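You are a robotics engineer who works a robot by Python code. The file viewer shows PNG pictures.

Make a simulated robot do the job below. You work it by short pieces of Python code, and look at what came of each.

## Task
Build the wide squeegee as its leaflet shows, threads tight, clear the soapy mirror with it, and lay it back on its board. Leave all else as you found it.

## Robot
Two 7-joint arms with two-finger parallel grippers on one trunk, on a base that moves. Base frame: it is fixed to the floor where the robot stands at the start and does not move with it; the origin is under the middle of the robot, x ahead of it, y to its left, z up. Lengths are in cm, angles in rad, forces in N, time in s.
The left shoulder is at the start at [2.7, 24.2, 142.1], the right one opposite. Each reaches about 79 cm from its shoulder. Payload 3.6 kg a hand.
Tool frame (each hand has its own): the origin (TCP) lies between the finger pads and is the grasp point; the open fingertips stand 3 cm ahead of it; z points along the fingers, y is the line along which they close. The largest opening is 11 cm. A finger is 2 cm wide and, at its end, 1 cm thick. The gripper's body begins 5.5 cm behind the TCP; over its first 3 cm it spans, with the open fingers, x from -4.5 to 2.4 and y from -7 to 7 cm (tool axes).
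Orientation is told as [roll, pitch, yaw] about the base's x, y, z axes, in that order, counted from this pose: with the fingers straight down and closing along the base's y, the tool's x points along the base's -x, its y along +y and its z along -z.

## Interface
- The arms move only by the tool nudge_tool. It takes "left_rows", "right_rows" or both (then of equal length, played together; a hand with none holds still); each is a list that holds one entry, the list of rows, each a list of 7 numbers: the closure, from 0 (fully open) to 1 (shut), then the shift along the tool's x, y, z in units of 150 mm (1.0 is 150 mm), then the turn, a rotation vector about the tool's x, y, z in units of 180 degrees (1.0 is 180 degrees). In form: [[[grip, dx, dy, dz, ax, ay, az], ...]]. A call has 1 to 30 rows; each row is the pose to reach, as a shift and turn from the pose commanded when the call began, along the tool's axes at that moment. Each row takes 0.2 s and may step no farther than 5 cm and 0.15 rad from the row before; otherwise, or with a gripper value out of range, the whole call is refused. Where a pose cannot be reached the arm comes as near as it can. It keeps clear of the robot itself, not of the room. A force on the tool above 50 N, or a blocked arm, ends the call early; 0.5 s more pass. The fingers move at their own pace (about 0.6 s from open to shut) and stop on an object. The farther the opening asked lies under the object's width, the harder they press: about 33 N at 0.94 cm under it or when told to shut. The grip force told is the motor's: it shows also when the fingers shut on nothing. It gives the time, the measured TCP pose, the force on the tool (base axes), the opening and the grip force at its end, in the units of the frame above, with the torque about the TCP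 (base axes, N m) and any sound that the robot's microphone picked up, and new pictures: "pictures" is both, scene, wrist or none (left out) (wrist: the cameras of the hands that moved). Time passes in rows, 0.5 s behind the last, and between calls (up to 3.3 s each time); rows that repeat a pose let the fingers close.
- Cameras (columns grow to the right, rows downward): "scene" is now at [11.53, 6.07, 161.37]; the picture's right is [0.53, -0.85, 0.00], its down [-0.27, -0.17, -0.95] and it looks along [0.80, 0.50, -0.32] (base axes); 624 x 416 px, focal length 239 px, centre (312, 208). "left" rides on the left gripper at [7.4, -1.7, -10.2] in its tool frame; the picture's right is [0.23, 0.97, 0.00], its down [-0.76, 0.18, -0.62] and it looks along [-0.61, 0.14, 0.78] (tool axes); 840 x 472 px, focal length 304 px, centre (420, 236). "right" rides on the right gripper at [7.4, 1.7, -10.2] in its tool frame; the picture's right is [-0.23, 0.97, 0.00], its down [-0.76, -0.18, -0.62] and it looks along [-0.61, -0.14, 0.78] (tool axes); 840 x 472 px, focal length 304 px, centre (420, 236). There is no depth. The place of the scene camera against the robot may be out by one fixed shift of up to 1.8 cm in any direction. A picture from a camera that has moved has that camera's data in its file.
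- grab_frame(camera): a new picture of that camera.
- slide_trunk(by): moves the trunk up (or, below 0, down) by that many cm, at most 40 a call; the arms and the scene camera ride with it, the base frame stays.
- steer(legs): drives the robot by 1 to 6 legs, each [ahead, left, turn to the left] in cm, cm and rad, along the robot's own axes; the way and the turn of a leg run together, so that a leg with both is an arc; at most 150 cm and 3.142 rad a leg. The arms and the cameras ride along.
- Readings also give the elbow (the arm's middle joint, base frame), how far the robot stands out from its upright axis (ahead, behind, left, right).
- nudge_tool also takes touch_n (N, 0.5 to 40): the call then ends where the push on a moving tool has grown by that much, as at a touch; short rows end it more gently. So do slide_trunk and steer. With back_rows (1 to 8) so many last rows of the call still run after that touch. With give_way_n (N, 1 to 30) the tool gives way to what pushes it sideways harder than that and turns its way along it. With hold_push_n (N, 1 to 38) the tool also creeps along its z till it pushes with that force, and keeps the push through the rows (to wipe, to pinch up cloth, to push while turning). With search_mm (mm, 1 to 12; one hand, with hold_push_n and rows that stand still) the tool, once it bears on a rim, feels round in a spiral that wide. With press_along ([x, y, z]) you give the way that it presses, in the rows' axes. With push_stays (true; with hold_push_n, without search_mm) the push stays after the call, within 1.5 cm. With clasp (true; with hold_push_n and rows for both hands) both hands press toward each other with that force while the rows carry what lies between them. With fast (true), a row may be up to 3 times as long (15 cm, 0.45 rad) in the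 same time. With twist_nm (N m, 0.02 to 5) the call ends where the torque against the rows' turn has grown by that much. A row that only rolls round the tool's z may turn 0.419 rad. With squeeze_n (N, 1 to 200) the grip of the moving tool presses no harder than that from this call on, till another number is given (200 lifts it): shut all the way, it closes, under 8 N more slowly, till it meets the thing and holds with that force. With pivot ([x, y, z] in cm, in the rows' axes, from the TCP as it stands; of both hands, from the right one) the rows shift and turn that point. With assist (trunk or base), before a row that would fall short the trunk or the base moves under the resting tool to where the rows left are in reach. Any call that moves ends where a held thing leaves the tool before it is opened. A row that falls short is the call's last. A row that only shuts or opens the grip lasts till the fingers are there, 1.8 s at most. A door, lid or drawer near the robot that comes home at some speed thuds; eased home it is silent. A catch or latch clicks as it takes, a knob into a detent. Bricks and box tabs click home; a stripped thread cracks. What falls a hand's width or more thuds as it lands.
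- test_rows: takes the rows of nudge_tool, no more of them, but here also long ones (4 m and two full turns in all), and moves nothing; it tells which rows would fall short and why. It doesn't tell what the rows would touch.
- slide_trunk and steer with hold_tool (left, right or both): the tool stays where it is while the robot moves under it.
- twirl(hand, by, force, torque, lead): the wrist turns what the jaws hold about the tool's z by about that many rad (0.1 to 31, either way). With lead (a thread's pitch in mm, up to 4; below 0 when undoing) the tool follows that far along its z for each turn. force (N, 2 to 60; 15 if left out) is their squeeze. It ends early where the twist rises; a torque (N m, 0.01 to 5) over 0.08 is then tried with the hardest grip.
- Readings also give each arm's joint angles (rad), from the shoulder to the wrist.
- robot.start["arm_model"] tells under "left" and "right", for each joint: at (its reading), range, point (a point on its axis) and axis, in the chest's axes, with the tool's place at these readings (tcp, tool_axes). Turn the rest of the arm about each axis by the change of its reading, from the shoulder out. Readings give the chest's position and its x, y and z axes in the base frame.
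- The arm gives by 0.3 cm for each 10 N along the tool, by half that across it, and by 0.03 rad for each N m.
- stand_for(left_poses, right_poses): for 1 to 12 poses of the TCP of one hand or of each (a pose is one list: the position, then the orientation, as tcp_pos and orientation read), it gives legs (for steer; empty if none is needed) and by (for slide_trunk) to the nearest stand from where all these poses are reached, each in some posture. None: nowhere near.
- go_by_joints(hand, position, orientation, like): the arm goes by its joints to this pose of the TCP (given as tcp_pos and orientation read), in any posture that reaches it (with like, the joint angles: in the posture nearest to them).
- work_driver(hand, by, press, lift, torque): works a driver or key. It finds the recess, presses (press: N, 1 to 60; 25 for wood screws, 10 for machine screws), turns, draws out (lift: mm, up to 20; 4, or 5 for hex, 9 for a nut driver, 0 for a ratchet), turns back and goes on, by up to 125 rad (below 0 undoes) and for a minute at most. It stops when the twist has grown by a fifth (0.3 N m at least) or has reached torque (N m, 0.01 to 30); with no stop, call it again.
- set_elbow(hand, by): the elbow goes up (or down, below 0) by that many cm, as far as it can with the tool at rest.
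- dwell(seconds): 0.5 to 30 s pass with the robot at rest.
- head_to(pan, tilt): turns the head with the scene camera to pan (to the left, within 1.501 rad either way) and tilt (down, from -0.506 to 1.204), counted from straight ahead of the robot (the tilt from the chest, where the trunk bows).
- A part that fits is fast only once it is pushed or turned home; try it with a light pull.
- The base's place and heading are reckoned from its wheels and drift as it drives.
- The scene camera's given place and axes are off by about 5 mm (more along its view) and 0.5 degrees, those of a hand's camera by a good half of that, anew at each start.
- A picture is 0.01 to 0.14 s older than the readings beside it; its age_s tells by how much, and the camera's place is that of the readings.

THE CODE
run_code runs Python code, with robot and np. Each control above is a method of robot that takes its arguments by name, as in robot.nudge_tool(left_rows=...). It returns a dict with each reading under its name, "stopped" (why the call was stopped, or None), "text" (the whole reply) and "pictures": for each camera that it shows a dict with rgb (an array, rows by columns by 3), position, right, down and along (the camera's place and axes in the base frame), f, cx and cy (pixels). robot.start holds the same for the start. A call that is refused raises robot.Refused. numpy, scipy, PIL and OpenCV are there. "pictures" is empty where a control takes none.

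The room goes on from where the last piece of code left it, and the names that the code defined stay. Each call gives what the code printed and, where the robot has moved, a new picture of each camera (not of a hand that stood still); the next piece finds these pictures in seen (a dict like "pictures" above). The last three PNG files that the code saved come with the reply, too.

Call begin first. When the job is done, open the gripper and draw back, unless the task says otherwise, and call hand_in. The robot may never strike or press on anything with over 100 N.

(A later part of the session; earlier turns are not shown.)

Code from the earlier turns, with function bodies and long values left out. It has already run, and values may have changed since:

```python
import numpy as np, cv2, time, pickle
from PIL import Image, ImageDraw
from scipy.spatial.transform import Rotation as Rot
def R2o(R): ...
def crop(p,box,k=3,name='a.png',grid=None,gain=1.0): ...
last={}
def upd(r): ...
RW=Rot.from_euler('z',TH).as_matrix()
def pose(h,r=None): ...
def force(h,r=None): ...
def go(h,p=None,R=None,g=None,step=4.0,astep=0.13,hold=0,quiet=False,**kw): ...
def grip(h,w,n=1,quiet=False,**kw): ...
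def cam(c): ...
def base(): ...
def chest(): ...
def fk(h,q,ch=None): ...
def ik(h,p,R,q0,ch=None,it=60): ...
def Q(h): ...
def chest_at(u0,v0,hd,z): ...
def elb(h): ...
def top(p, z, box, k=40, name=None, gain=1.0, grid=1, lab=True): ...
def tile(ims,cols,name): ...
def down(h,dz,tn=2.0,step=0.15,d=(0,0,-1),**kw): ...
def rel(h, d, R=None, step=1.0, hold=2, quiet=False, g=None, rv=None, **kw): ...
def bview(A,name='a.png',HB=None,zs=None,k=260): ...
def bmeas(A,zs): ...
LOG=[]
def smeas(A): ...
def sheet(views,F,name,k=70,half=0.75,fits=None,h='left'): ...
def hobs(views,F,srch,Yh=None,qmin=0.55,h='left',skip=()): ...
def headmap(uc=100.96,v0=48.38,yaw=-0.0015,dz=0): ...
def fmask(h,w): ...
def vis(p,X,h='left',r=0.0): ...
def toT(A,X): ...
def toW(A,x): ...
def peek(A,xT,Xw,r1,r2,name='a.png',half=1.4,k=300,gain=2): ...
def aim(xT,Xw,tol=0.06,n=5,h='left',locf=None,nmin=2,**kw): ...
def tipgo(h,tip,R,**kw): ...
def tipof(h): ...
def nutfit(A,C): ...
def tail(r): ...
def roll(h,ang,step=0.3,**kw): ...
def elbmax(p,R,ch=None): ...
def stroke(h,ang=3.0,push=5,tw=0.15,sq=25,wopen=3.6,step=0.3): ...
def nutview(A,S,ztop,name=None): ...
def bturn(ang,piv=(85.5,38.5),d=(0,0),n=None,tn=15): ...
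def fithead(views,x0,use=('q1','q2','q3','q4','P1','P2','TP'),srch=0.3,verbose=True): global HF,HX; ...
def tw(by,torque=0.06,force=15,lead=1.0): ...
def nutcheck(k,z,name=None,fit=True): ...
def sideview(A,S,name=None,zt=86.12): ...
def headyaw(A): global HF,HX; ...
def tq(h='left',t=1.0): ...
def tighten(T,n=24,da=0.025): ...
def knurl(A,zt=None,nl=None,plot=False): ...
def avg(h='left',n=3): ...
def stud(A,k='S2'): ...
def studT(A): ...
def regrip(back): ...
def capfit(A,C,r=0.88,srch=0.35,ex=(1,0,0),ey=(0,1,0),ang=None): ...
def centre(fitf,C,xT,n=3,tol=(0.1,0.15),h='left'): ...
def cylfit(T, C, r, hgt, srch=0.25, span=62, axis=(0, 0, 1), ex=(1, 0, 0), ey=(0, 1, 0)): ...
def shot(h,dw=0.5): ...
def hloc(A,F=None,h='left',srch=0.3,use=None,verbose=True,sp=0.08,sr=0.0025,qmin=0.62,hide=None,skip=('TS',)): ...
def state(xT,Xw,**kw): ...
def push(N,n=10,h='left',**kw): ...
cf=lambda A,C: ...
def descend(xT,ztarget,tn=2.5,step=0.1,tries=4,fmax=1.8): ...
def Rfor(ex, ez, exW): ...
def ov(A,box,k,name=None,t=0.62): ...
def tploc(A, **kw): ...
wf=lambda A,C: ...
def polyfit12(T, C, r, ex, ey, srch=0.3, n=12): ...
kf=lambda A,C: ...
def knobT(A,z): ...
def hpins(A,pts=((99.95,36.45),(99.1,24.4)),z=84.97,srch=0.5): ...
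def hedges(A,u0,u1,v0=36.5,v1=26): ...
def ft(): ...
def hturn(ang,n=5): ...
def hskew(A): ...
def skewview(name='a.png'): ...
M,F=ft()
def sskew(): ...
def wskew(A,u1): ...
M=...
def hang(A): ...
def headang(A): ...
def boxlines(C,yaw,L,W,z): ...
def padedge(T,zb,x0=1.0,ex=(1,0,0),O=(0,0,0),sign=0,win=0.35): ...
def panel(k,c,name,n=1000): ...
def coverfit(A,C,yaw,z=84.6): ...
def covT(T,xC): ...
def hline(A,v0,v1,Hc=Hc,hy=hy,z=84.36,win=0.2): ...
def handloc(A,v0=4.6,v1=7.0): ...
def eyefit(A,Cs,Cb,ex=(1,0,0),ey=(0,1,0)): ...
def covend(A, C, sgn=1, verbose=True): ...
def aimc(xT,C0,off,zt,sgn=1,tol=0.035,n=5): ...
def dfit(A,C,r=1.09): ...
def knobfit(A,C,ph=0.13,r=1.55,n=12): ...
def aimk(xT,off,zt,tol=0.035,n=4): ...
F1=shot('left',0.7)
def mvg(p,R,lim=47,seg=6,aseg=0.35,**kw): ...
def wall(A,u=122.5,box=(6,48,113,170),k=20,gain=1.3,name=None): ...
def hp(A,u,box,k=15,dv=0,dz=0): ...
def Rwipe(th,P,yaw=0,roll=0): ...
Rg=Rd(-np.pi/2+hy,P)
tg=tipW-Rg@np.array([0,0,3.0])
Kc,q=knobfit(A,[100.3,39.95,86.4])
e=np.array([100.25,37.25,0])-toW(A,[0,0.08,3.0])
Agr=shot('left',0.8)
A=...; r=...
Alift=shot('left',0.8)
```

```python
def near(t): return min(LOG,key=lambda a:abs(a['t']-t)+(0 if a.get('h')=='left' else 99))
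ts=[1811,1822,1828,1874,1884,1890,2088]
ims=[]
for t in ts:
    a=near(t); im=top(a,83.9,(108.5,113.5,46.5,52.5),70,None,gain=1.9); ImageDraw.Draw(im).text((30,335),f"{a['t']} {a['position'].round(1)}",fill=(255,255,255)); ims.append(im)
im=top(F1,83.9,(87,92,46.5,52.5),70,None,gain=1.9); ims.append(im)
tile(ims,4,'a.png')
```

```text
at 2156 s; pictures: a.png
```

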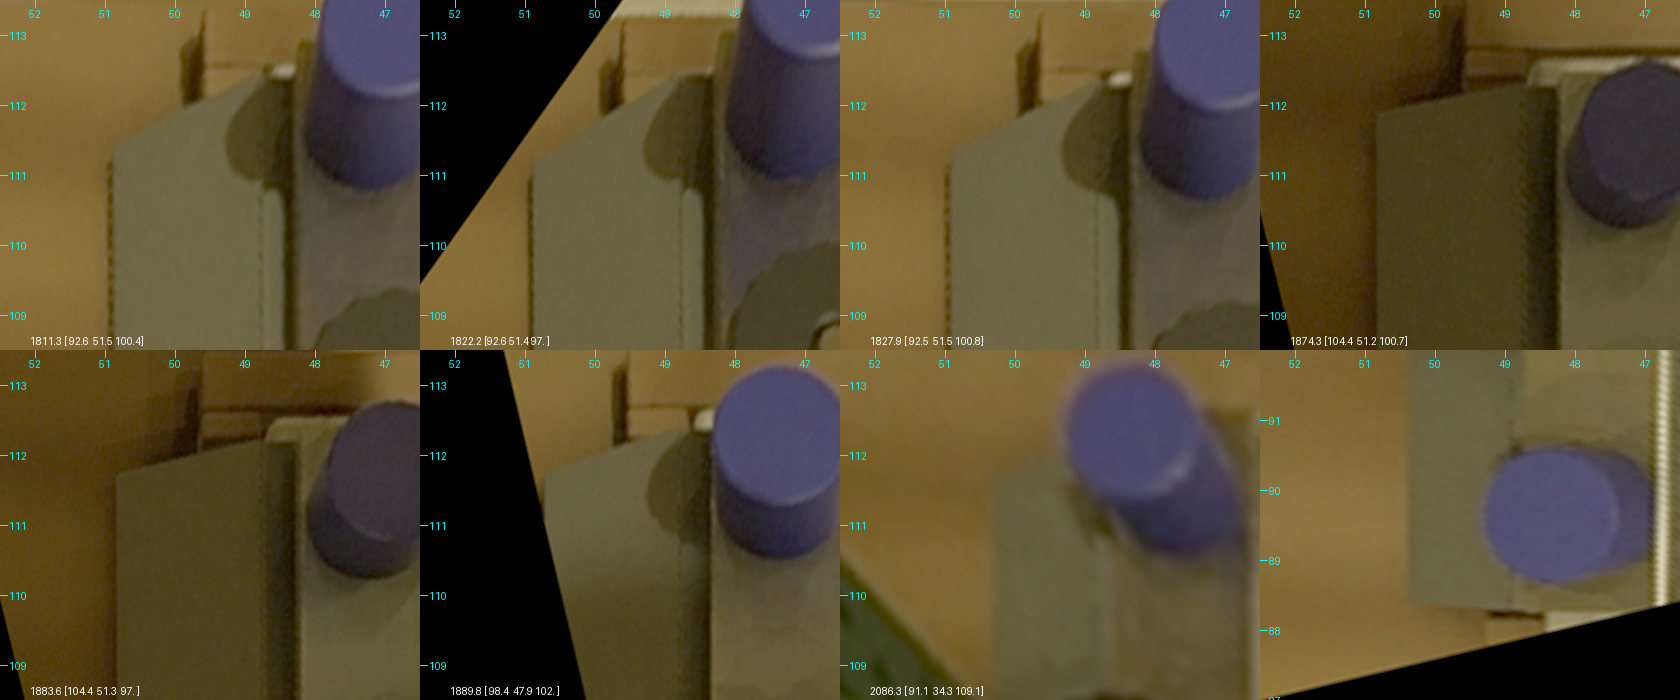

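```python
code='''
ya=0.006
SqW=np.c_[[np.cos(ya),np.sin(ya),0],[-np.sin(ya),np.cos(ya),0],[0,0,1.]]
lipT=toT(Agr,[100.28,50.83,83.05]); SqT=Agr['tR'].T@SqW
pts_=[(a,b,n) for a in np.linspace(-12.4,12.4,13) for b in(0,-2.2,-4.7) for n in(0,3.2) if not(b==0 and n>0)]+[(a,-7.6,n) for a in np.linspace(-9,9,7) for n in(0,2.3)]+[(a,b,n) for a in(-2.0,1.6) for b in np.linspace(-8,-29.8,12) for n in(-0.15,2.3)]
SQP=lipT+np.array(pts_)@SqT.T
def Rsq(th,yaw=0,roll=0):
    Rw=np.c_[[0,-1.,0],[np.sin(th),0,np.cos(th)],[-np.cos(th),0,np.sin(th)]]
    return Rot.from_euler('z',yaw).as_matrix()@Rot.from_euler('x',roll).as_matrix()@Rw@SqT.T
def segd(X,a,b):
    t=np.clip((X-a)@(b-a)/((b-a)@(b-a)),0,1); return np.linalg.norm(X-a-t[:,None]*(b-a),axis=1).min()
def boxd(X,lo,hi): return np.linalg.norm(np.maximum(np.maximum(np.array(lo)-X,X-np.array(hi)),0),axis=1).min()
def clear(p,R,q,ch=None):
    X=p+SQP@R.T; _,_,J=fk('left',q,ch); A_=np.array
    d=dict(fore=segd(X,J[3],J[5])-5.5,upper=segd(X,J[1],J[3])-6.5,shelf=boxd(X,(112.8,1.8,105.4),(125,52,108.6)),tap=min(segd(X,A_([112.3,26.1,93.6]),A_([120,26.3,93.]))-1,segd(X,A_([109,26.25,86.5]),A_([120,26.3,87.]))-1.3),
           wallL=61.7-X[:,1].max(),glass=122.95-X[:,0].max(),board=X[:,2].min()-82.9,bar=segd(X,A_([61,55,152.]),A_([121,55,152.]))-1.3,elbv=J[3][1],elbz=J[3][2])
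    return {k:round(float(v),1) for k,v in d.items()}
def lip(A=None):
    p,R=pose('left') if A is None else (A['tp'],A['tR']); return p+R@lipT
def plan(wps,q=None,ch=None,n=3):
    p0,R0_=pose('left'); q=Q('left') if q is None else q
    for p,R in wps:
        rv=Rot.from_matrix(R0_.T@R).as_rotvec()
        for i in range(1,n+1):
            pp=p0+(np.array(p)-p0)*i/n; RR=R0_@Rot.from_rotvec(rv*i/n).as_matrix(); q,e=ik('left',pp,RR,q,ch); print(pp.round(),round(e,3),q.round(1),clear(pp,RR,q,ch))
        p0,R0_=np.array(p,float),R
'''
exec(code); open('h26.py','w').write(code)
print(lipT,SqT.round(3))
Rz=lambda a:Rot.from_euler('z',a).as_matrix()
Rh=Agr['tR']
W1=([97,32,96],Rh); W2=([90,28,99],Rz(-0.8)@Rh); W3=([90,27,112],Rsq(1.35)); W4=([100,27,125],Rsq(0.7)); W5=(np.array([118,27,150])-Rsq(0.61)@lipT,Rsq(0.61))
plan([W1,W2,W3,W4,W5])
```

```text
[10.668 -0.272 11.181] [[ 0.026  0.82   0.572]
 [ 0.999 -0.034  0.004]
 [ 0.023  0.572 -0.82 ]]
[99. 34. 92.] 0.0 [ 0.6  0.5 -0.7  1.4  1.2 -2.5 -0.1] {'fore': 10.9, 'upper': 15.5, 'shelf': 13.2, 'tap': 7.1, 'wallL': 12.1, 'glass': 11.3, 'board': 6.0, 'bar': 58.9, 'elbv': 39.3, 'elbz': 109.6}
[98. 33. 94.] 0.0 [ 0.6  0.5 -0.6  1.5  1.3 -2.7  0.1] {'fore': 10.8, 'upper': 13.0, 'shelf': 11.4, 'tap': 8.8, 'wallL': 13.3, 'glass': 12.3, 'board': 7.9, 'bar': 57.2, 'elbv': 38.7, 'elbz': 108.8}
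[97. 32. 96.] 0.0 [ 0.7  0.6 -0.8  1.6  1.7 -2.8  0.4] {'fore': 10.8, 'upper': 11.5, 'shelf': 9.8, 'tap': 10.6, 'wallL': 14.5, 'glass': 13.4, 'board': 9.9, 'bar': 55.4, 'elbv': 40.8, 'elbz': 111.4}
[95. 31. 97.] 0.0 [ 0.6  0.7 -0.8  1.8  1.6 -2.8  0.2] {'fore': 10.7, 'upper': 11.9, 'shelf': 8.7, 'tap': 10.6, 'wallL': 13.3, 'glass': 12.1, 'board': 10.9, 'bar': 54.2, 'elbv': 42.6, 'elbz': 110.6}
[92. 29. 98.] 0.0 [ 0.5  0.7 -0.8  2.   1.4 -2.7 -0.1] {'fore': 10.5, 'upper': 13.7, 'shelf': 7.9, 'tap': 6.1, 'wallL': 13.2, 'glass': 12.1, 'board': 11.9, 'bar': 53.2, 'elbv': 44.4, 'elbz': 110.3}
[90. 28. 99.] 0.0 [ 0.5  0.8 -0.9  2.2  1.2 -2.5 -0.4] {'fore': 10.6, 'upper': 16.5, 'shelf': 7.8, 'tap': 3.9, 'wallL': 14.4, 'glass': 13.3, 'board': 12.9, 'bar': 52.4, 'elbv': 46.7, 'elbz': 111.3}
[ 90.  28. 103.] 0.0 [ 0.5  0.9 -0.9  2.4  1.1 -2.3 -0.6] {'fore': 10.6, 'upper': 19.7, 'shelf': 4.9, 'tap': 7.7, 'wallL': 15.9, 'glass': 13.3, 'board': 16.1, 'bar': 47.6, 'elbv': 49.4, 'elbz': 114.3}
[ 90.  27. 108.] 0.044 [ 0.6  1.1 -0.9  2.5  1.  -2.1 -0.9] {'fore': 10.2, 'upper': 21.6, 'shelf': 4.6, 'tap': 13.6, 'wallL': 18.7, 'glass': 14.8, 'board': 19.4, 'bar': 43.1, 'elbv': 52.3, 'elbz': 118.2}
[ 90.  27. 112.] 0.206 [ 0.6  1.3 -0.8  2.5  1.  -1.8 -1.2] {'fore': 8.9, 'upper': 20.8, 'shelf': 8.2, 'tap': 19.0, 'wallL': 22.6, 'glass': 17.5, 'board': 22.8, 'bar': 39.0, 'elbv': 55.3, 'elbz': 123.4}
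[ 93.  27. 116.] 0.174 [ 0.6  1.3 -0.8  2.5  0.8 -1.7 -1.3] {'fore': 8.9, 'upper': 22.3, 'shelf': 12.2, 'tap': 24.4, 'wallL': 22.6, 'glass': 14.6, 'board': 24.3, 'bar': 32.7, 'elbv': 55.1, 'elbz': 123.3}
[ 97.  27. 121.] 0.083 [ 0.7  1.2 -0.8  2.5  0.6 -1.6 -1.3] {'fore': 9.8, 'upper': 24.1, 'shelf': 16.2, 'tap': 26.8, 'wallL': 22.6, 'glass': 12.4, 'board': 26.3, 'bar': 26.9, 'elbv': 54.5, 'elbz': 122.8}
[100.  27. 125.] 0.0 [ 0.7  1.2 -0.8  2.5  0.3 -1.5 -1.4] {'fore': 10.9, 'upper': 26.4, 'shelf': 17.1, 'tap': 25.5, 'wallL': 22.6, 'glass': 10.8, 'board': 28.8, 'bar': 22.0, 'elbv': 53.8, 'elbz': 122.2}
[102.  27. 130.] 0.0 [ 0.8  1.1 -0.7  2.4  0.5 -1.5 -1.5] {'fore': 10.9, 'upper': 25.7, 'shelf': 18.2, 'tap': 27.1, 'wallL': 22.5, 'glass': 8.9, 'board': 33.4, 'bar': 18.5, 'elbv': 52.9, 'elbz': 123.0}
[105.  27. 135.] 0.0 [ 1.   1.1 -0.7  2.3  0.6 -1.5 -1.6] {'fore': 10.9, 'upper': 25.2, 'shelf': 19.0, 'tap': 29.6, 'wallL': 22.4, 'glass': 6.9, 'board': 38.0, 'bar': 15.9, 'elbv': 51.7, 'elbz': 123.9}
[107.  27. 139.] 0.0 [ 1.1  1.  -0.7  2.2  0.7 -1.5 -1.7] {'fore': 10.9, 'upper': 24.6, 'shelf': 20.6, 'tap': 32.8, 'wallL': 22.3, 'glass': 5.0, 'board': 42.6, 'bar': 14.4, 'elbv': 50.2, 'elbz': 125.2}
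at 2156 s; pictures: none, as the robot has not moved
```

```python
W1=([96,30,98],Rh); W2=([96,26,118],Rh); W3=([98,25,122],Rz(-0.8)@Rh); W4=([101,26,126],Rsq(1.2)); W5=(np.array([118,27,150])-Rsq(0.61)@lipT,Rsq(0.61))
plan([W1,W2,W3,W4,W5])
b0=base(); print('chest 140'); plan([W1,W2,W3,W4,W5],ch=chest_at(b0[0],b0[1],b0[2],140),n=2)
```

```text
[99. 34. 93.] 0.0 [ 0.6  0.5 -0.7  1.5  1.2 -2.5 -0. ] {'fore': 10.9, 'upper': 14.6, 'shelf': 12.5, 'tap': 7.7, 'wallL': 12.8, 'glass': 11.6, 'board': 6.6, 'bar': 58.3, 'elbv': 39.0, 'elbz': 109.3}
[97. 32. 95.] 0.0 [ 0.6  0.6 -0.7  1.6  1.6 -2.8  0.3] {'fore': 10.8, 'upper': 11.5, 'shelf': 10.3, 'tap': 10.0, 'wallL': 14.6, 'glass': 13.0, 'board': 9.3, 'bar': 56.1, 'elbv': 39.6, 'elbz': 110.0}
[96. 30. 98.] 0.0 [ 0.9  0.7 -1.1  1.7  1.9 -2.8  0.6] {'fore': 10.9, 'upper': 11.6, 'shelf': 8.4, 'tap': 12.6, 'wallL': 16.5, 'glass': 14.4, 'board': 11.9, 'bar': 53.9, 'elbv': 42.1, 'elbz': 115.3}
[ 96.  29. 105.] 0.0 [ 1.2  0.8 -1.4  1.8  2.3 -2.8  0.8] {'fore': 10.9, 'upper': 11.7, 'shelf': 4.2, 'tap': 13.8, 'wallL': 17.8, 'glass': 14.4, 'board': 18.6, 'bar': 47.7, 'elbv': 43.0, 'elbz': 122.8}
[ 96.  27. 111.] 0.0 [ 1.5  0.7 -1.6  1.8  2.5 -2.8  0.9] {'fore': 10.9, 'upper': 11.6, 'shelf': 4.2, 'tap': 17.5, 'wallL': 19.1, 'glass': 14.4, 'board': 25.2, 'bar': 41.8, 'elbv': 42.5, 'elbz': 129.4}
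[ 96.  26. 118.] 0.0 [ 1.8  0.7 -1.7  1.8  2.7 -2.8  0.9] {'fore': 10.9, 'upper': 10.9, 'shelf': 7.6, 'tap': 22.7, 'wallL': 20.5, 'glass': 14.4, 'board': 31.9, 'bar': 36.1, 'elbv': 41.4, 'elbz': 135.7}
[ 97.  26. 119.] 0.0 [ 1.8  0.7 -1.7  1.9  2.6 -2.8  0.6] {'fore': 10.5, 'upper': 10.1, 'shelf': 7.7, 'tap': 22.6, 'wallL': 18.3, 'glass': 10.1, 'board': 33.2, 'bar': 34.0, 'elbv': 42.4, 'elbz': 135.2}
[ 97.  25. 121.] 0.0 [ 1.7  0.8 -1.5  2.   2.5 -2.8  0.4] {'fore': 10.2, 'upper': 9.9, 'shelf': 9.0, 'tap': 23.1, 'wallL': 17.2, 'glass': 7.1, 'board': 34.6, 'bar': 32.3, 'elbv': 43.6, 'elbz': 133.9}
[ 98.  25. 122.] 0.0 [ 1.6  0.8 -1.3  2.1  2.3 -2.8  0.1] {'fore': 10.0, 'upper': 11.5, 'shelf': 10.3, 'tap': 24.4, 'wallL': 17.4, 'glass': 5.3, 'board': 35.9, 'bar': 31.0, 'elbv': 44.8, 'elbz': 131.3}
[ 99.  25. 123.] 0.0 [ 1.3  0.8 -1.   2.2  2.1 -2.8 -0.3] {'fore': 9.1, 'upper': 15.3, 'shelf': 13.1, 'tap': 27.1, 'wallL': 18.2, 'glass': 4.3, 'board': 35.4, 'bar': 28.9, 'elbv': 45.7, 'elbz': 126.4}
[100.  26. 125.] 0.0 [ 0.9  0.7 -0.5  2.3  1.7 -2.8 -0.9] {'fore': 6.0, 'upper': 13.0, 'shelf': 15.5, 'tap': 28.9, 'wallL': 20.3, 'glass': 4.8, 'board': 35.0, 'bar': 27.0, 'elbv': 42.2, 'elbz': 116.8}
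[101.  26. 126.] 0.0 [ 0.7  0.5 -0.1  2.3  1.3 -2.5 -1.7] {'fore': 3.5, 'upper': 10.4, 'shelf': 17.3, 'tap': 30.1, 'wallL': 23.6, 'glass': 6.7, 'board': 34.8, 'bar': 25.8, 'elbv': 38.6, 'elbz': 111.6}
[103.  26. 130.] 0.0 [ 0.8  0.5 -0.1  2.3  1.  -2.2 -2. ] {'fore': 5.3, 'upper': 12.8, 'shelf': 20.5, 'tap': 31.9, 'wallL': 23.1, 'glass': 5.6, 'board': 37.0, 'bar': 20.6, 'elbv': 38.5, 'elbz': 112.4}
[105.  27. 135.] 0.0 [ 0.8  0.5 -0.1  2.3  0.8 -1.9 -2.1] {'fore': 7.5, 'upper': 15.9, 'shelf': 21.3, 'tap': 31.9, 'wallL': 22.7, 'glass': 5.0, 'board': 39.5, 'bar': 16.6, 'elbv': 39.5, 'elbz': 113.6}
[107.  27. 139.] 0.0 [ 0.8  0.6 -0.2  2.2  0.6 -1.6 -2.2] {'fore': 9.5, 'upper': 19.5, 'shelf': 20.6, 'tap': 32.8, 'wallL': 22.3, 'glass': 5.0, 'board': 42.6, 'bar': 14.4, 'elbv': 40.2, 'elbz': 114.8}
chest 140
[98. 33. 94.] 0.0 [ 0.6  0.4 -0.8  1.2  1.  -2.2 -0.2] {'fore': 10.9, 'upper': 19.9, 'shelf': 11.4, 'tap': 8.8, 'wallL': 13.7, 'glass': 12.3, 'board': 8.0, 'bar': 57.2, 'elbv': 37.0, 'elbz': 117.1}
[96. 30. 98.] 0.0 [ 0.6  0.4 -0.7  1.4  1.2 -2.5  0. ] {'fore': 10.9, 'upper': 14.7, 'shelf': 8.4, 'tap': 12.6, 'wallL': 16.5, 'glass': 14.4, 'board': 11.9, 'bar': 53.9, 'elbv': 36.7, 'elbz': 115.9}
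[ 96.  28. 108.] 0.0 [ 1.   0.6 -1.2  1.6  2.  -2.8  0.7] {'fore': 10.9, 'upper': 11.7, 'shelf': 4.2, 'tap': 15.4, 'wallL': 18.5, 'glass': 14.4, 'board': 21.9, 'bar': 44.7, 'elbv': 41.0, 'elbz': 125.8}
[ 96.  26. 118.] 0.0 [ 1.4  0.7 -1.6  1.7  2.5 -2.8  0.8] {'fore': 10.9, 'upper': 11.6, 'shelf': 7.6, 'tap': 22.7, 'wallL': 20.5, 'glass': 14.4, 'board': 31.9, 'bar': 36.1, 'elbv': 41.0, 'elbz': 136.1}
[ 97.  26. 120.] 0.0 [ 1.4  0.7 -1.4  1.9  2.3 -2.8  0.5] {'fore': 10.7, 'upper': 10.5, 'shelf': 8.3, 'tap': 22.7, 'wallL': 17.6, 'glass': 8.4, 'board': 33.9, 'bar': 33.1, 'elbv': 42.6, 'elbz': 135.0}
[ 98.  25. 122.] 0.0 [ 1.2  0.8 -1.1  2.   2.  -2.8 -0. ] {'fore': 10.0, 'upper': 12.7, 'shelf': 10.3, 'tap': 24.4, 'wallL': 17.4, 'glass': 5.3, 'board': 35.9, 'bar': 31.0, 'elbv': 44.0, 'elbz': 130.8}
[100.  26. 124.] 0.0 [ 0.7  0.6 -0.6  2.2  1.3 -2.6 -1. ] {'fore': 7.8, 'upper': 16.5, 'shelf': 14.3, 'tap': 28.1, 'wallL': 19.1, 'glass': 4.4, 'board': 35.2, 'bar': 27.9, 'elbv': 42.2, 'elbz': 120.9}
[101.  26. 126.] 0.0 [ 0.7  0.9 -0.6  2.3  1.  -1.8 -1.6] {'fore': 9.9, 'upper': 20.2, 'shelf': 17.3, 'tap': 30.1, 'wallL': 23.6, 'glass': 6.7, 'board': 34.8, 'bar': 25.8, 'elbv': 49.2, 'elbz': 124.6}
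[104.  27. 133.] 0.0 [ 0.7  0.9 -0.5  2.2  0.7 -1.6 -1.7] {'fore': 10.7, 'upper': 22.7, 'shelf': 21.2, 'tap': 31.9, 'wallL': 22.9, 'glass': 5.2, 'board': 38.2, 'bar': 18.4, 'elbv': 49.3, 'elbz': 125.1}
[107.  27. 139.] 0.0 [ 0.7  0.9 -0.5  2.2  0.4 -1.3 -1.8] {'fore': 10.9, 'upper': 25.8, 'shelf': 20.6, 'tap': 32.8, 'wallL': 22.3, 'glass': 5.0, 'board': 42.6, 'bar': 14.4, 'elbv': 48.8, 'elbz': 125.7}
at 2156 s; pictures: none, as the robot has not moved
```

```python
W1=([96,31,96],Rh); W2=([90,27,99],Rz(-0.8)@Rh); W3=([90,26,104],Rsq(1.57)); W3b=([91,26,114],Rsq(1.5)); W4=([99,26,123],Rsq(1.1)); W5=(np.array([118,26,148])-Rsq(0.61)@lipT,Rsq(0.61))
plan([W1,W2,W3,W3b,W4,W5],ch=chest_at(b0[0],b0[1],b0[2],142),n=2)
```

```text
[98. 33. 93.] 0.0 [ 0.6  0.4 -0.9  1.   0.9 -2.  -0.3] {'fore': 10.9, 'upper': 22.8, 'shelf': 12.3, 'tap': 8.4, 'wallL': 13.2, 'glass': 12.3, 'board': 7.0, 'bar': 58.1, 'elbv': 36.0, 'elbz': 119.0}
[96. 31. 96.] 0.0 [ 0.6  0.4 -0.8  1.3  1.  -2.3 -0.1] {'fore': 10.9, 'upper': 18.5, 'shelf': 10.2, 'tap': 11.5, 'wallL': 15.5, 'glass': 14.4, 'board': 9.9, 'bar': 55.6, 'elbv': 36.7, 'elbz': 118.1}
[93. 29. 98.] 0.0 [ 0.5  0.6 -0.9  1.6  0.9 -2.2 -0.3] {'fore': 10.9, 'upper': 19.3, 'shelf': 8.4, 'tap': 7.5, 'wallL': 14.1, 'glass': 12.4, 'board': 11.4, 'bar': 53.9, 'elbv': 41.0, 'elbz': 118.0}
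[90. 27. 99.] 0.0 [ 0.5  0.7 -1.1  1.9  0.8 -2.1 -0.5] {'fore': 10.9, 'upper': 22.4, 'shelf': 7.8, 'tap': 3.3, 'wallL': 15.4, 'glass': 13.3, 'board': 12.9, 'bar': 52.6, 'elbv': 45.0, 'elbz': 119.7}
[ 90.  26. 102.] 0.0 [ 0.5  0.9 -1.2  2.1  0.7 -1.8 -0.9] {'fore': 10.9, 'upper': 28.2, 'shelf': 7.1, 'tap': 6.2, 'wallL': 18.2, 'glass': 14.1, 'board': 15.4, 'bar': 50.6, 'elbv': 48.9, 'elbz': 123.5}
[ 90.  26. 104.] 0.0 [ 0.6  1.1 -1.3  2.2  0.6 -1.4 -1.3] {'fore': 10.9, 'upper': 28.4, 'shelf': 8.9, 'tap': 9.3, 'wallL': 23.6, 'glass': 17.8, 'board': 17.9, 'bar': 49.4, 'elbv': 52.2, 'elbz': 127.7}
[ 90.  26. 109.] 0.0 [ 0.7  1.1 -1.2  2.3  0.8 -1.5 -1.3] {'fore': 10.9, 'upper': 26.6, 'shelf': 7.1, 'tap': 13.5, 'wallL': 23.6, 'glass': 17.2, 'board': 22.4, 'bar': 44.3, 'elbv': 53.1, 'elbz': 129.5}
[ 91.  26. 114.] 0.0 [ 0.8  1.1 -1.2  2.4  0.9 -1.6 -1.3] {'fore': 10.9, 'upper': 24.5, 'shelf': 7.3, 'tap': 18.4, 'wallL': 23.6, 'glass': 16.6, 'board': 26.9, 'bar': 39.3, 'elbv': 53.6, 'elbz': 131.3}
[ 95.  26. 118.] 0.0 [ 0.8  1.1 -1.1  2.4  0.8 -1.6 -1.3] {'fore': 10.9, 'upper': 25.4, 'shelf': 11.3, 'tap': 24.6, 'wallL': 23.6, 'glass': 12.5, 'board': 28.6, 'bar': 33.0, 'elbv': 53.5, 'elbz': 131.8}
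[ 99.  26. 123.] 0.0 [ 0.8  1.1 -1.1  2.3  0.6 -1.5 -1.3] {'fore': 10.9, 'upper': 26.7, 'shelf': 15.9, 'tap': 28.1, 'wallL': 23.6, 'glass': 9.1, 'board': 30.6, 'bar': 27.2, 'elbv': 53.0, 'elbz': 132.0}
[103.  26. 130.] 0.0 [ 0.9  1.1 -1.1  2.3  0.4 -1.5 -1.4] {'fore': 10.9, 'upper': 27.8, 'shelf': 19.6, 'tap': 29.7, 'wallL': 23.4, 'glass': 6.6, 'board': 35.2, 'bar': 20.0, 'elbv': 52.6, 'elbz': 132.8}
[107.  26. 137.] 0.0 [ 1.   1.1 -1.   2.1  0.2 -1.3 -1.4] {'fore': 10.9, 'upper': 29.2, 'shelf': 19.0, 'tap': 31.0, 'wallL': 23.3, 'glass': 5.0, 'board': 40.6, 'bar': 15.8, 'elbv': 51.6, 'elbz': 133.3}
at 2156 s; pictures: none, as the robot has not moved
```

```python
code='''
def tuck(lim=47.5):
    for k in range(3):
        e=elb('left')
        if e[1]<=lim: break
        r=upd(robot.set_elbow(hand='left',by=-4)); print('   elbow',e.round(),'->',elb('left').round(),r['stopped'] or '')
        if r['stopped'] or abs(elb('left')[2]-e[2])<0.7: break
def sqmv(p,R,seg=5,aseg=0.22,lim=47.5,verbose=True,**kw):
    p0,Ra=pose('left'); p=np.array(p,float); rv=Rot.from_matrix(Ra.T@R).as_rotvec()
    n=int(max(1,np.ceil(np.linalg.norm(p-p0)/seg),np.ceil(np.linalg.norm(rv)/aseg)))
    for i in range(1,n+1):
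        tuck(lim)
        pp=p0+(p-p0)*i/n
        r=go('left',pp,Ra@Rot.from_rotvec(rv*i/n).as_matrix(),step=1.5,astep=0.07,hold=2 if i==n else 0,quiet=True,**kw)
        c=clear(*pose('left'),Q('left'))
        if r['stopped'] or np.linalg.norm(pose('left')[0]-pp)>1.0 or min(c['fore'],c['upper'],c['bar'])<2.5:
            print('HALT',r['stopped'],pose('left')[0].round(1),Q('left'),c); return False
    if verbose: print(pose('left')[0].round(1),Q('left').round(2),c,force('left').round(1))
    return True
'''
exec(code); open('h27.py','w').write(code)
ok=sqmv(*W1)
r=upd(robot.slide_trunk(by=9,hold_tool='left')); print(r['stopped'],chest()[0].round(1),pose('left')[0].round(1),pose('right')[0].round(1))
ok=ok and sqmv([90,27,100],Rz(-0.8)@Rh) and sqmv(*W3)
S=cam('scene'); Image.fromarray(S['rgb']).resize((1560,1040),Image.LANCZOS).save('a.png')
```

```text
[95.8 31.1 95.9] [ 0.72  0.64 -0.92  1.65  1.76 -2.88  0.49] {'fore': 10.9, 'upper': 11.4, 'shelf': 10.3, 'tap': 11.6, 'wallL': 15.4, 'glass': 14.5, 'board': 9.8, 'bar': 55.7, 'elbv': 41.4, 'elbz': 112.1} [-1.2  0.6 -2.1]
None [ 49.    4.2 141. ] [95.9 31.2 95.8] [ 85.2 -16.  111.9]
[90.1 27.  99.8] [ 0.54  0.79 -1.16  1.97  0.93 -2.1  -0.46] {'fore': 11.1, 'upper': 21.5, 'shelf': 7.2, 'tap': 3.8, 'wallL': 15.4, 'glass': 13.2, 'board': 13.7, 'bar': 51.8, 'elbv': 45.7, 'elbz': 120.7} [ 0.4  1.1 -4.2]
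   elbow [ 70.  49. 124.] -> [ 67.  48. 121.] 
   elbow [ 67.  48. 121.] -> [ 63.  46. 117.] 
   elbow [ 63.  49. 119.] -> [ 59.  45. 115.] 
[ 90.   26.1 103.9] [-0.01  0.76 -0.46  2.2   0.67 -1.57 -1.79] {'fore': 10.7, 'upper': 22.6, 'shelf': 8.9, 'tap': 9.1, 'wallL': 23.5, 'glass': 17.8, 'board': 17.7, 'bar': 49.6, 'elbv': 47.7, 'elbz': 117.4} [-0.1 -0.2 -4.1]
at 2173 s; pictures: scene, right, left, a.png
```

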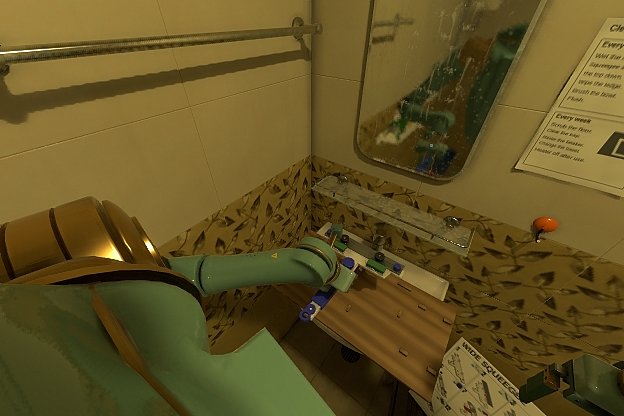

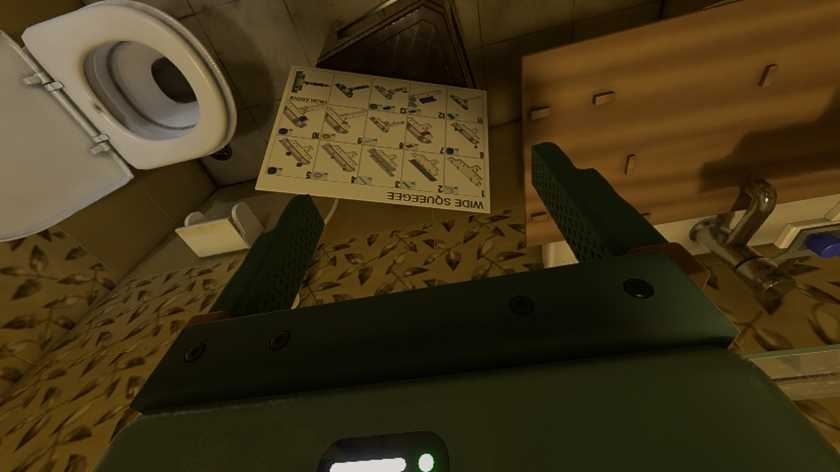

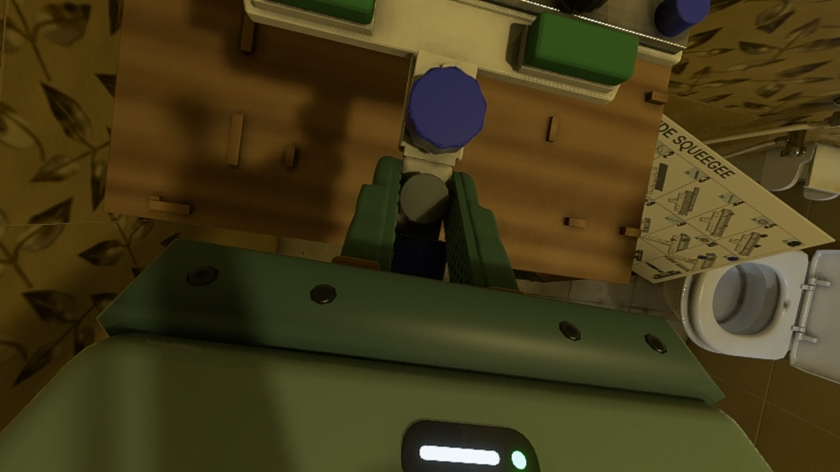

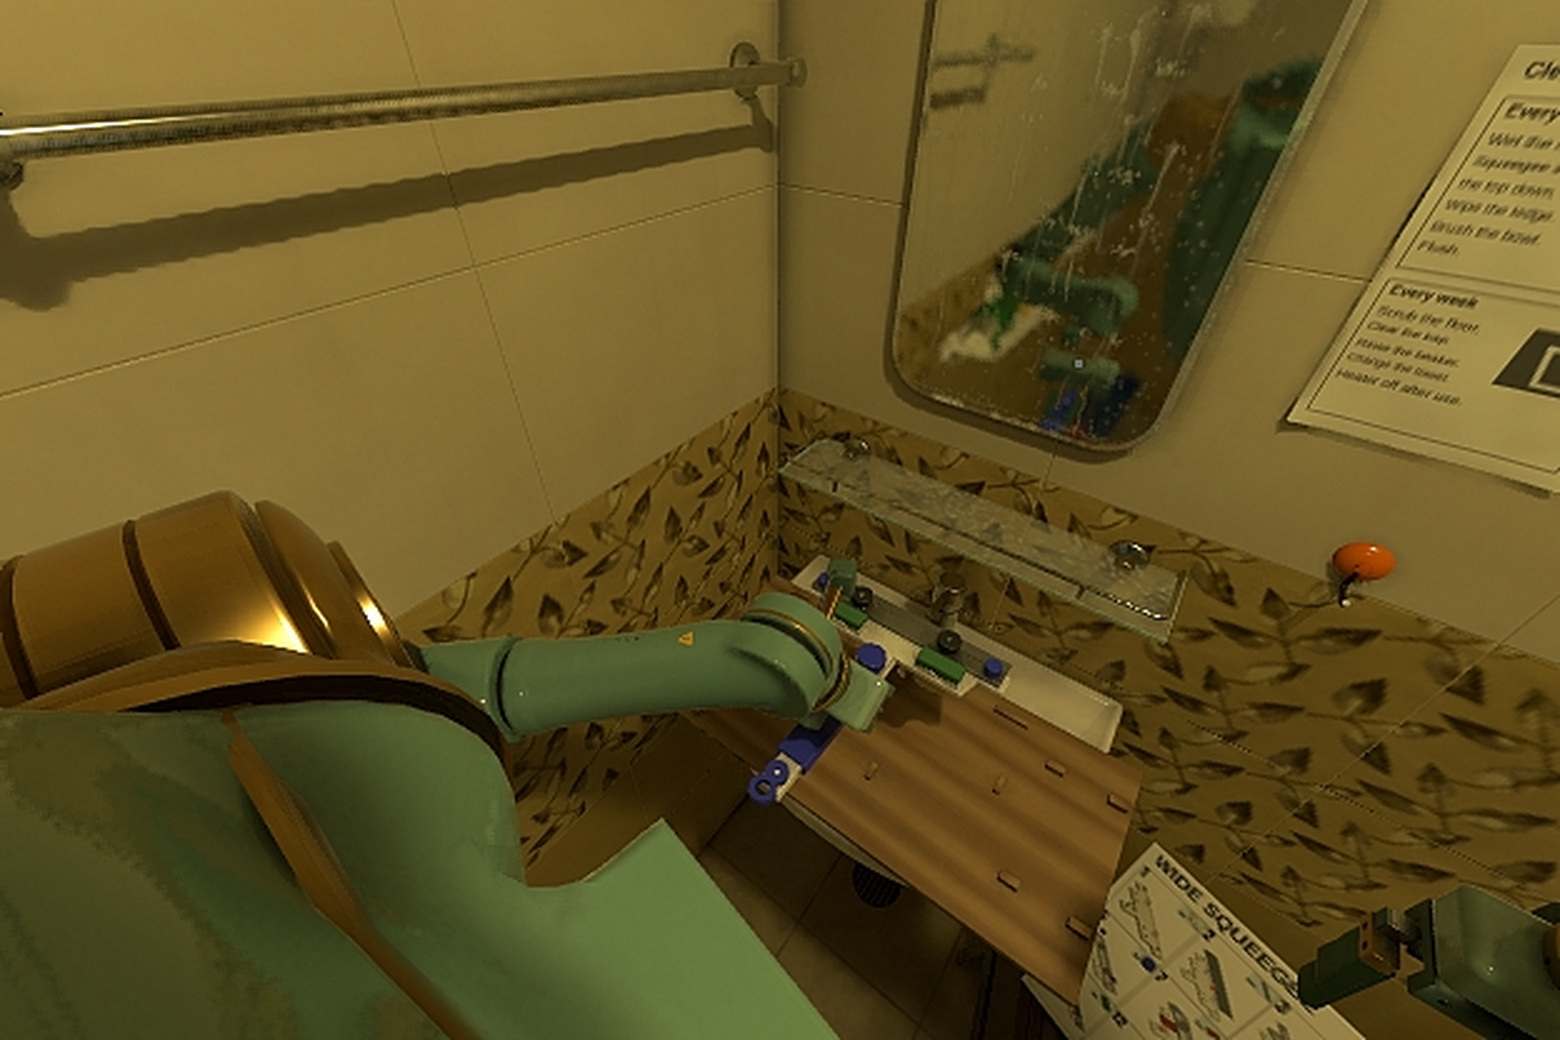

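```python
r=upd(robot.set_elbow(hand='left',by=6)); print(elb('left').round(1))
code='''
def tuck(lim=47.5):
    for k in range(3):
        e=elb('left')
        if e[1]<=lim or (e[0]<67 and e[2]<126 and e[1]<54.5): break
        r=upd(robot.set_elbow(hand='left',by=-3)); print('   elbow',e.round(),'->',elb('left').round(),r['stopped'] or '')
        if r['stopped'] or abs(elb('left')[2]-e[2])<0.7: break
'''
exec(code); open('h28.py','w').write(code)
ok=sqmv([93,24,114],Rsq(1.5),lim=52) and sqmv([100,25,123],Rsq(1.1),lim=52) and sqmv(np.array([118,26.3,146])-Rsq(0.61)@lipT,Rsq(0.61),lim=50)
upd(robot.head_to(pan=0.47,tilt=0.3))
S=cam('scene'); Image.fromarray(S['rgb']).resize((1560,1040),Image.LANCZOS).save('a.png'); print(lip())
```

```text
[ 64.6  51.4 122.9]
[ 93.  24. 114.] [ 0.47  0.96 -0.76  2.32  0.97 -1.81 -1.45] {'fore': 10.4, 'upper': 21.5, 'shelf': 5.6, 'tap': 17.8, 'wallL': 25.6, 'glass': 14.6, 'board': 26.8, 'bar': 40.2, 'elbv': 50.2, 'elbz': 124.0} [ 0.1 -0.5 -1.8]
[ 99.9  25.  123. ] [ 0.56  0.98 -0.72  2.3   0.63 -1.6  -1.55] {'fore': 10.8, 'upper': 24.3, 'shelf': 15.5, 'tap': 27.6, 'wallL': 24.6, 'glass': 8.2, 'board': 30.5, 'bar': 27.9, 'elbv': 50.5, 'elbz': 125.6} [-0.5 -0.2 -3.2]
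   elbow [ 70.  51. 126.] -> [ 69.  49. 123.] 
[106.7  26.6 135.2] [ 0.59  0.87 -0.52  2.15  0.18 -1.23 -1.76] {'fore': 10.8, 'upper': 27.5, 'shelf': 17.4, 'tap': 29.0, 'wallL': 23.0, 'glass': 5.0, 'board': 38.5, 'bar': 16.1, 'elbv': 48.4, 'elbz': 124.2} [-0.7  0.1 -3.9]
[117.901  26.291 145.877]
at 2186 s; pictures: scene, left, a.png
```

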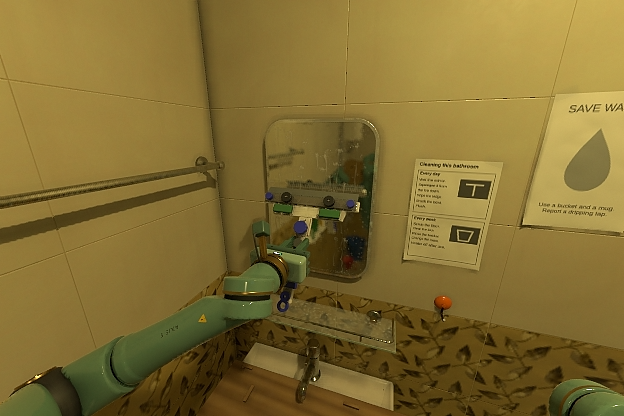

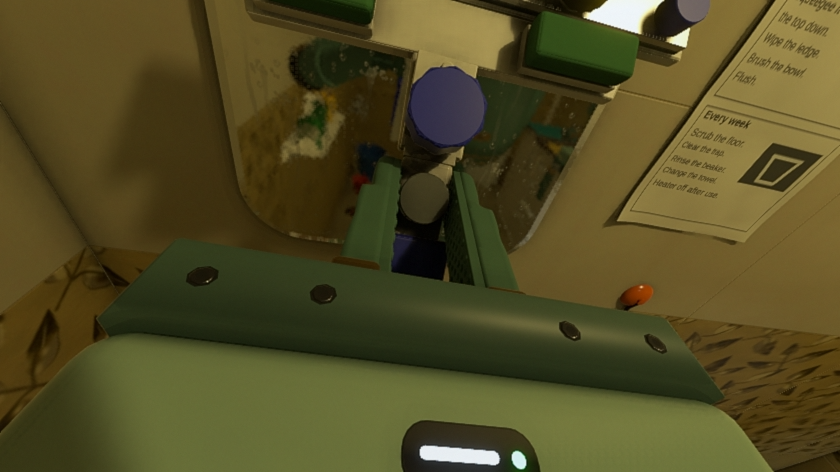

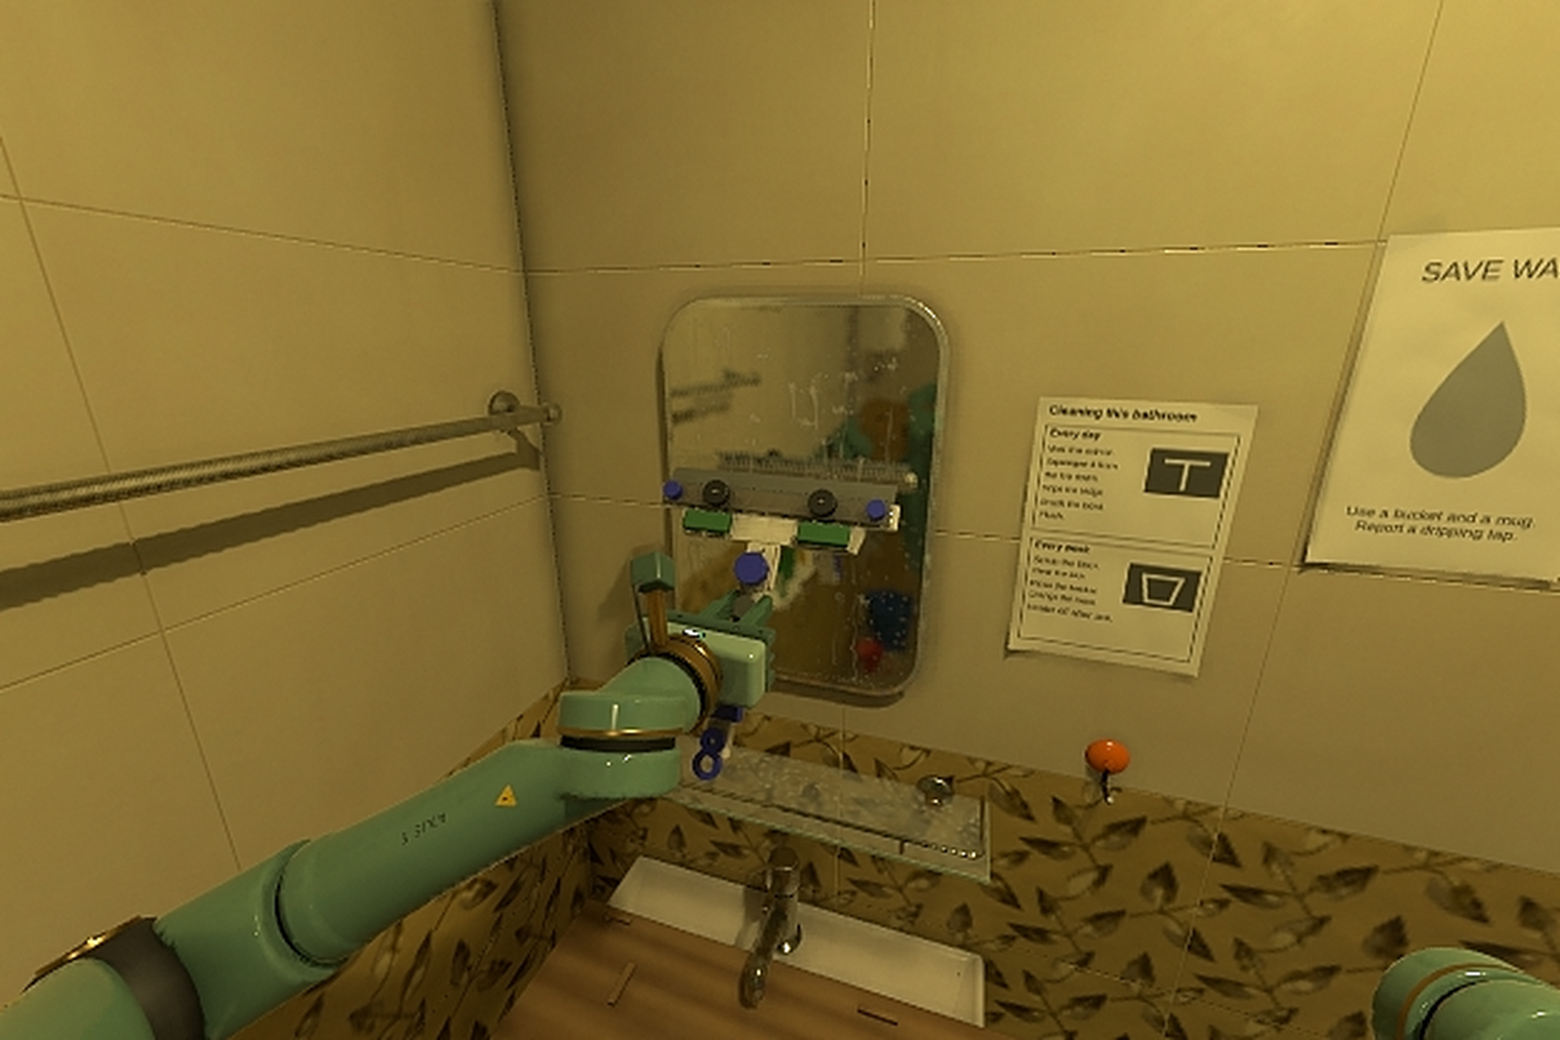

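```python
code='''
def ft(n=4,sec=0.5):
    Fs=[];Ms=[]
    for i in range(n):
        upd(robot.dwell(seconds=sec)); Fs.append(RW.T@np.array(last['left_mean force'])); Ms.append(RW.T@np.array(last[TQK]))
    return np.mean(Fs,0),np.mean(Ms,0)
'''
TQK=[k for k in last if 'left' in k and 'torque' in k][0]; print(TQK)
exec(code); open('h29.py','w').write(code)
th0=0.61
ok=sqmv(np.array([121.3,26.3,161.0])-Rsq(th0)@lipT,Rsq(th0),lim=47)
Fb,Mb=ft(5); print('base',Fb.round(2),Mb.round(3),lip())
r=down('left',2.4,tn=2.5,step=0.1,d=(1,0,0))
F,M=ft(4); print(lip().round(2),(F-Fb).round(2),(M-Mb).round(3))
```

```text
Traceback (most recent call last):
  File "code267", line 8, in <module>
    TQK=[k for k in last if 'left' in k and 'torque' in k][0]; print(TQK)
        ~~~~~~~~~~~~~~~~~~~~~~~~~~~~~~~~~~~~~~~~~~~~~~~~~~^^^
IndexError: list index out of range
at 2186 s; pictures: none, as the robot has not moved
```

```python
TQK='left_moment'
exec(code); open('h29.py','w').write(code); print(last['trunk travel left (down, up)'])
th0=0.61
ok=sqmv(np.array([121.3,26.3,161.0])-Rsq(th0)@lipT,Rsq(th0),lim=47)
Fb,Mb=ft(5); print('base',Fb.round(2),Mb.round(3),lip())
r=down('left',2.4,tn=2.5,step=0.1,d=(1,0,0))
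F,M=ft(4); print(lip().round(2),(F-Fb).round(2),(M-Mb).round(3))
```

```text
[-52.3, 24.0]
   elbow [ 71.  48. 124.] -> [ 71.  46. 121.] 
[110.2  26.5 150.3] [ 1.    0.68 -0.4   1.98  0.61 -1.47 -2.09] {'fore': 10.6, 'upper': 22.1, 'shelf': 29.1, 'tap': 42.6, 'wallL': 23.1, 'glass': 1.5, 'board': 53.6, 'bar': 15.9, 'elbv': 42.9, 'elbz': 129.4} [-0.3  0.  -3.9]
base [-0.05 -0.21 -3.27] [-0.001  0.184  0.004] [121.381  26.2   160.931]
t=2198.0 stop=stopped in row 19 (left hand): the force on the tool changed by as much as was asked; the commanded pose now lies on the row's line, as far along as the tool got
  left: p=[111.88  26.61 150.37] o=[-1.629  1.544  1.488] F=[-1.4  0.8 -2.8] M=[0.02 0.02 0.14] w=2.31 ff=31.5 el=[ 80.  42. 129.]
[123.04  26.33 161.06] [-1.22  0.18  0.12] [ 0.024 -0.193  0.138]
at 2200 s; pictures: scene, left
```

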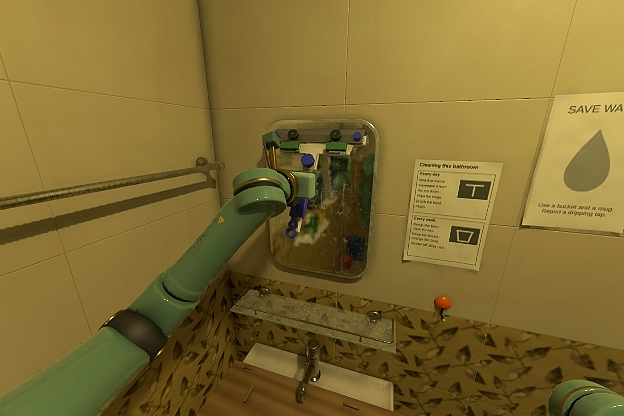

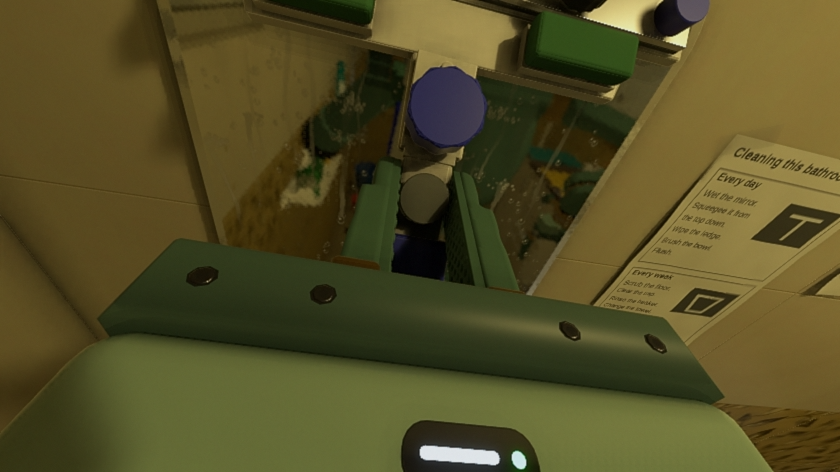

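```python
def rep(n=3):
    F,M=ft(n); dF,dM=F-Fb,M-Mb; p,R=pose('left'); a=R@SqT[:,0]; L=lip(); N=-dF[0]
    print('lip',L.round(2),'yaw',round(float(np.arctan2(a[0],-a[1])),4),'dF',dF.round(2),'dM',dM.round(3),'r_v',round(float((dM[2]*100-(L-p)[0]*dF[1])/max(N,0.3)),1)); return dF,dM
for i in range(4):
    rel('left',[0.11,0,0],quiet=True); dF,dM=rep()
    if -dF[0]>4.0: break
A=shot('left'); tile([crop(a,(230,0,730,290),1.8,None,gain=1.5) for a in(Alift,A)],2,'a.png')
```

```text
lip [122.98  26.18 161.05] yaw 0.0002 dF [-2.25 -0.39 -1.26] dM [-0.014 -0.147  0.133] r_v 7.8
lip [122.98  26.2  161.07] yaw 0.0011 dF [-3.44 -0.73 -1.52] dM [ 0.011 -0.224  0.166] r_v 7.2
lip [123.12  26.3  161.13] yaw 0.0041 dF [-5.09 -0.31 -2.18] dM [-0.047 -0.355  0.196] r_v 4.5
at 2207 s; pictures: scene, left, a.png
```

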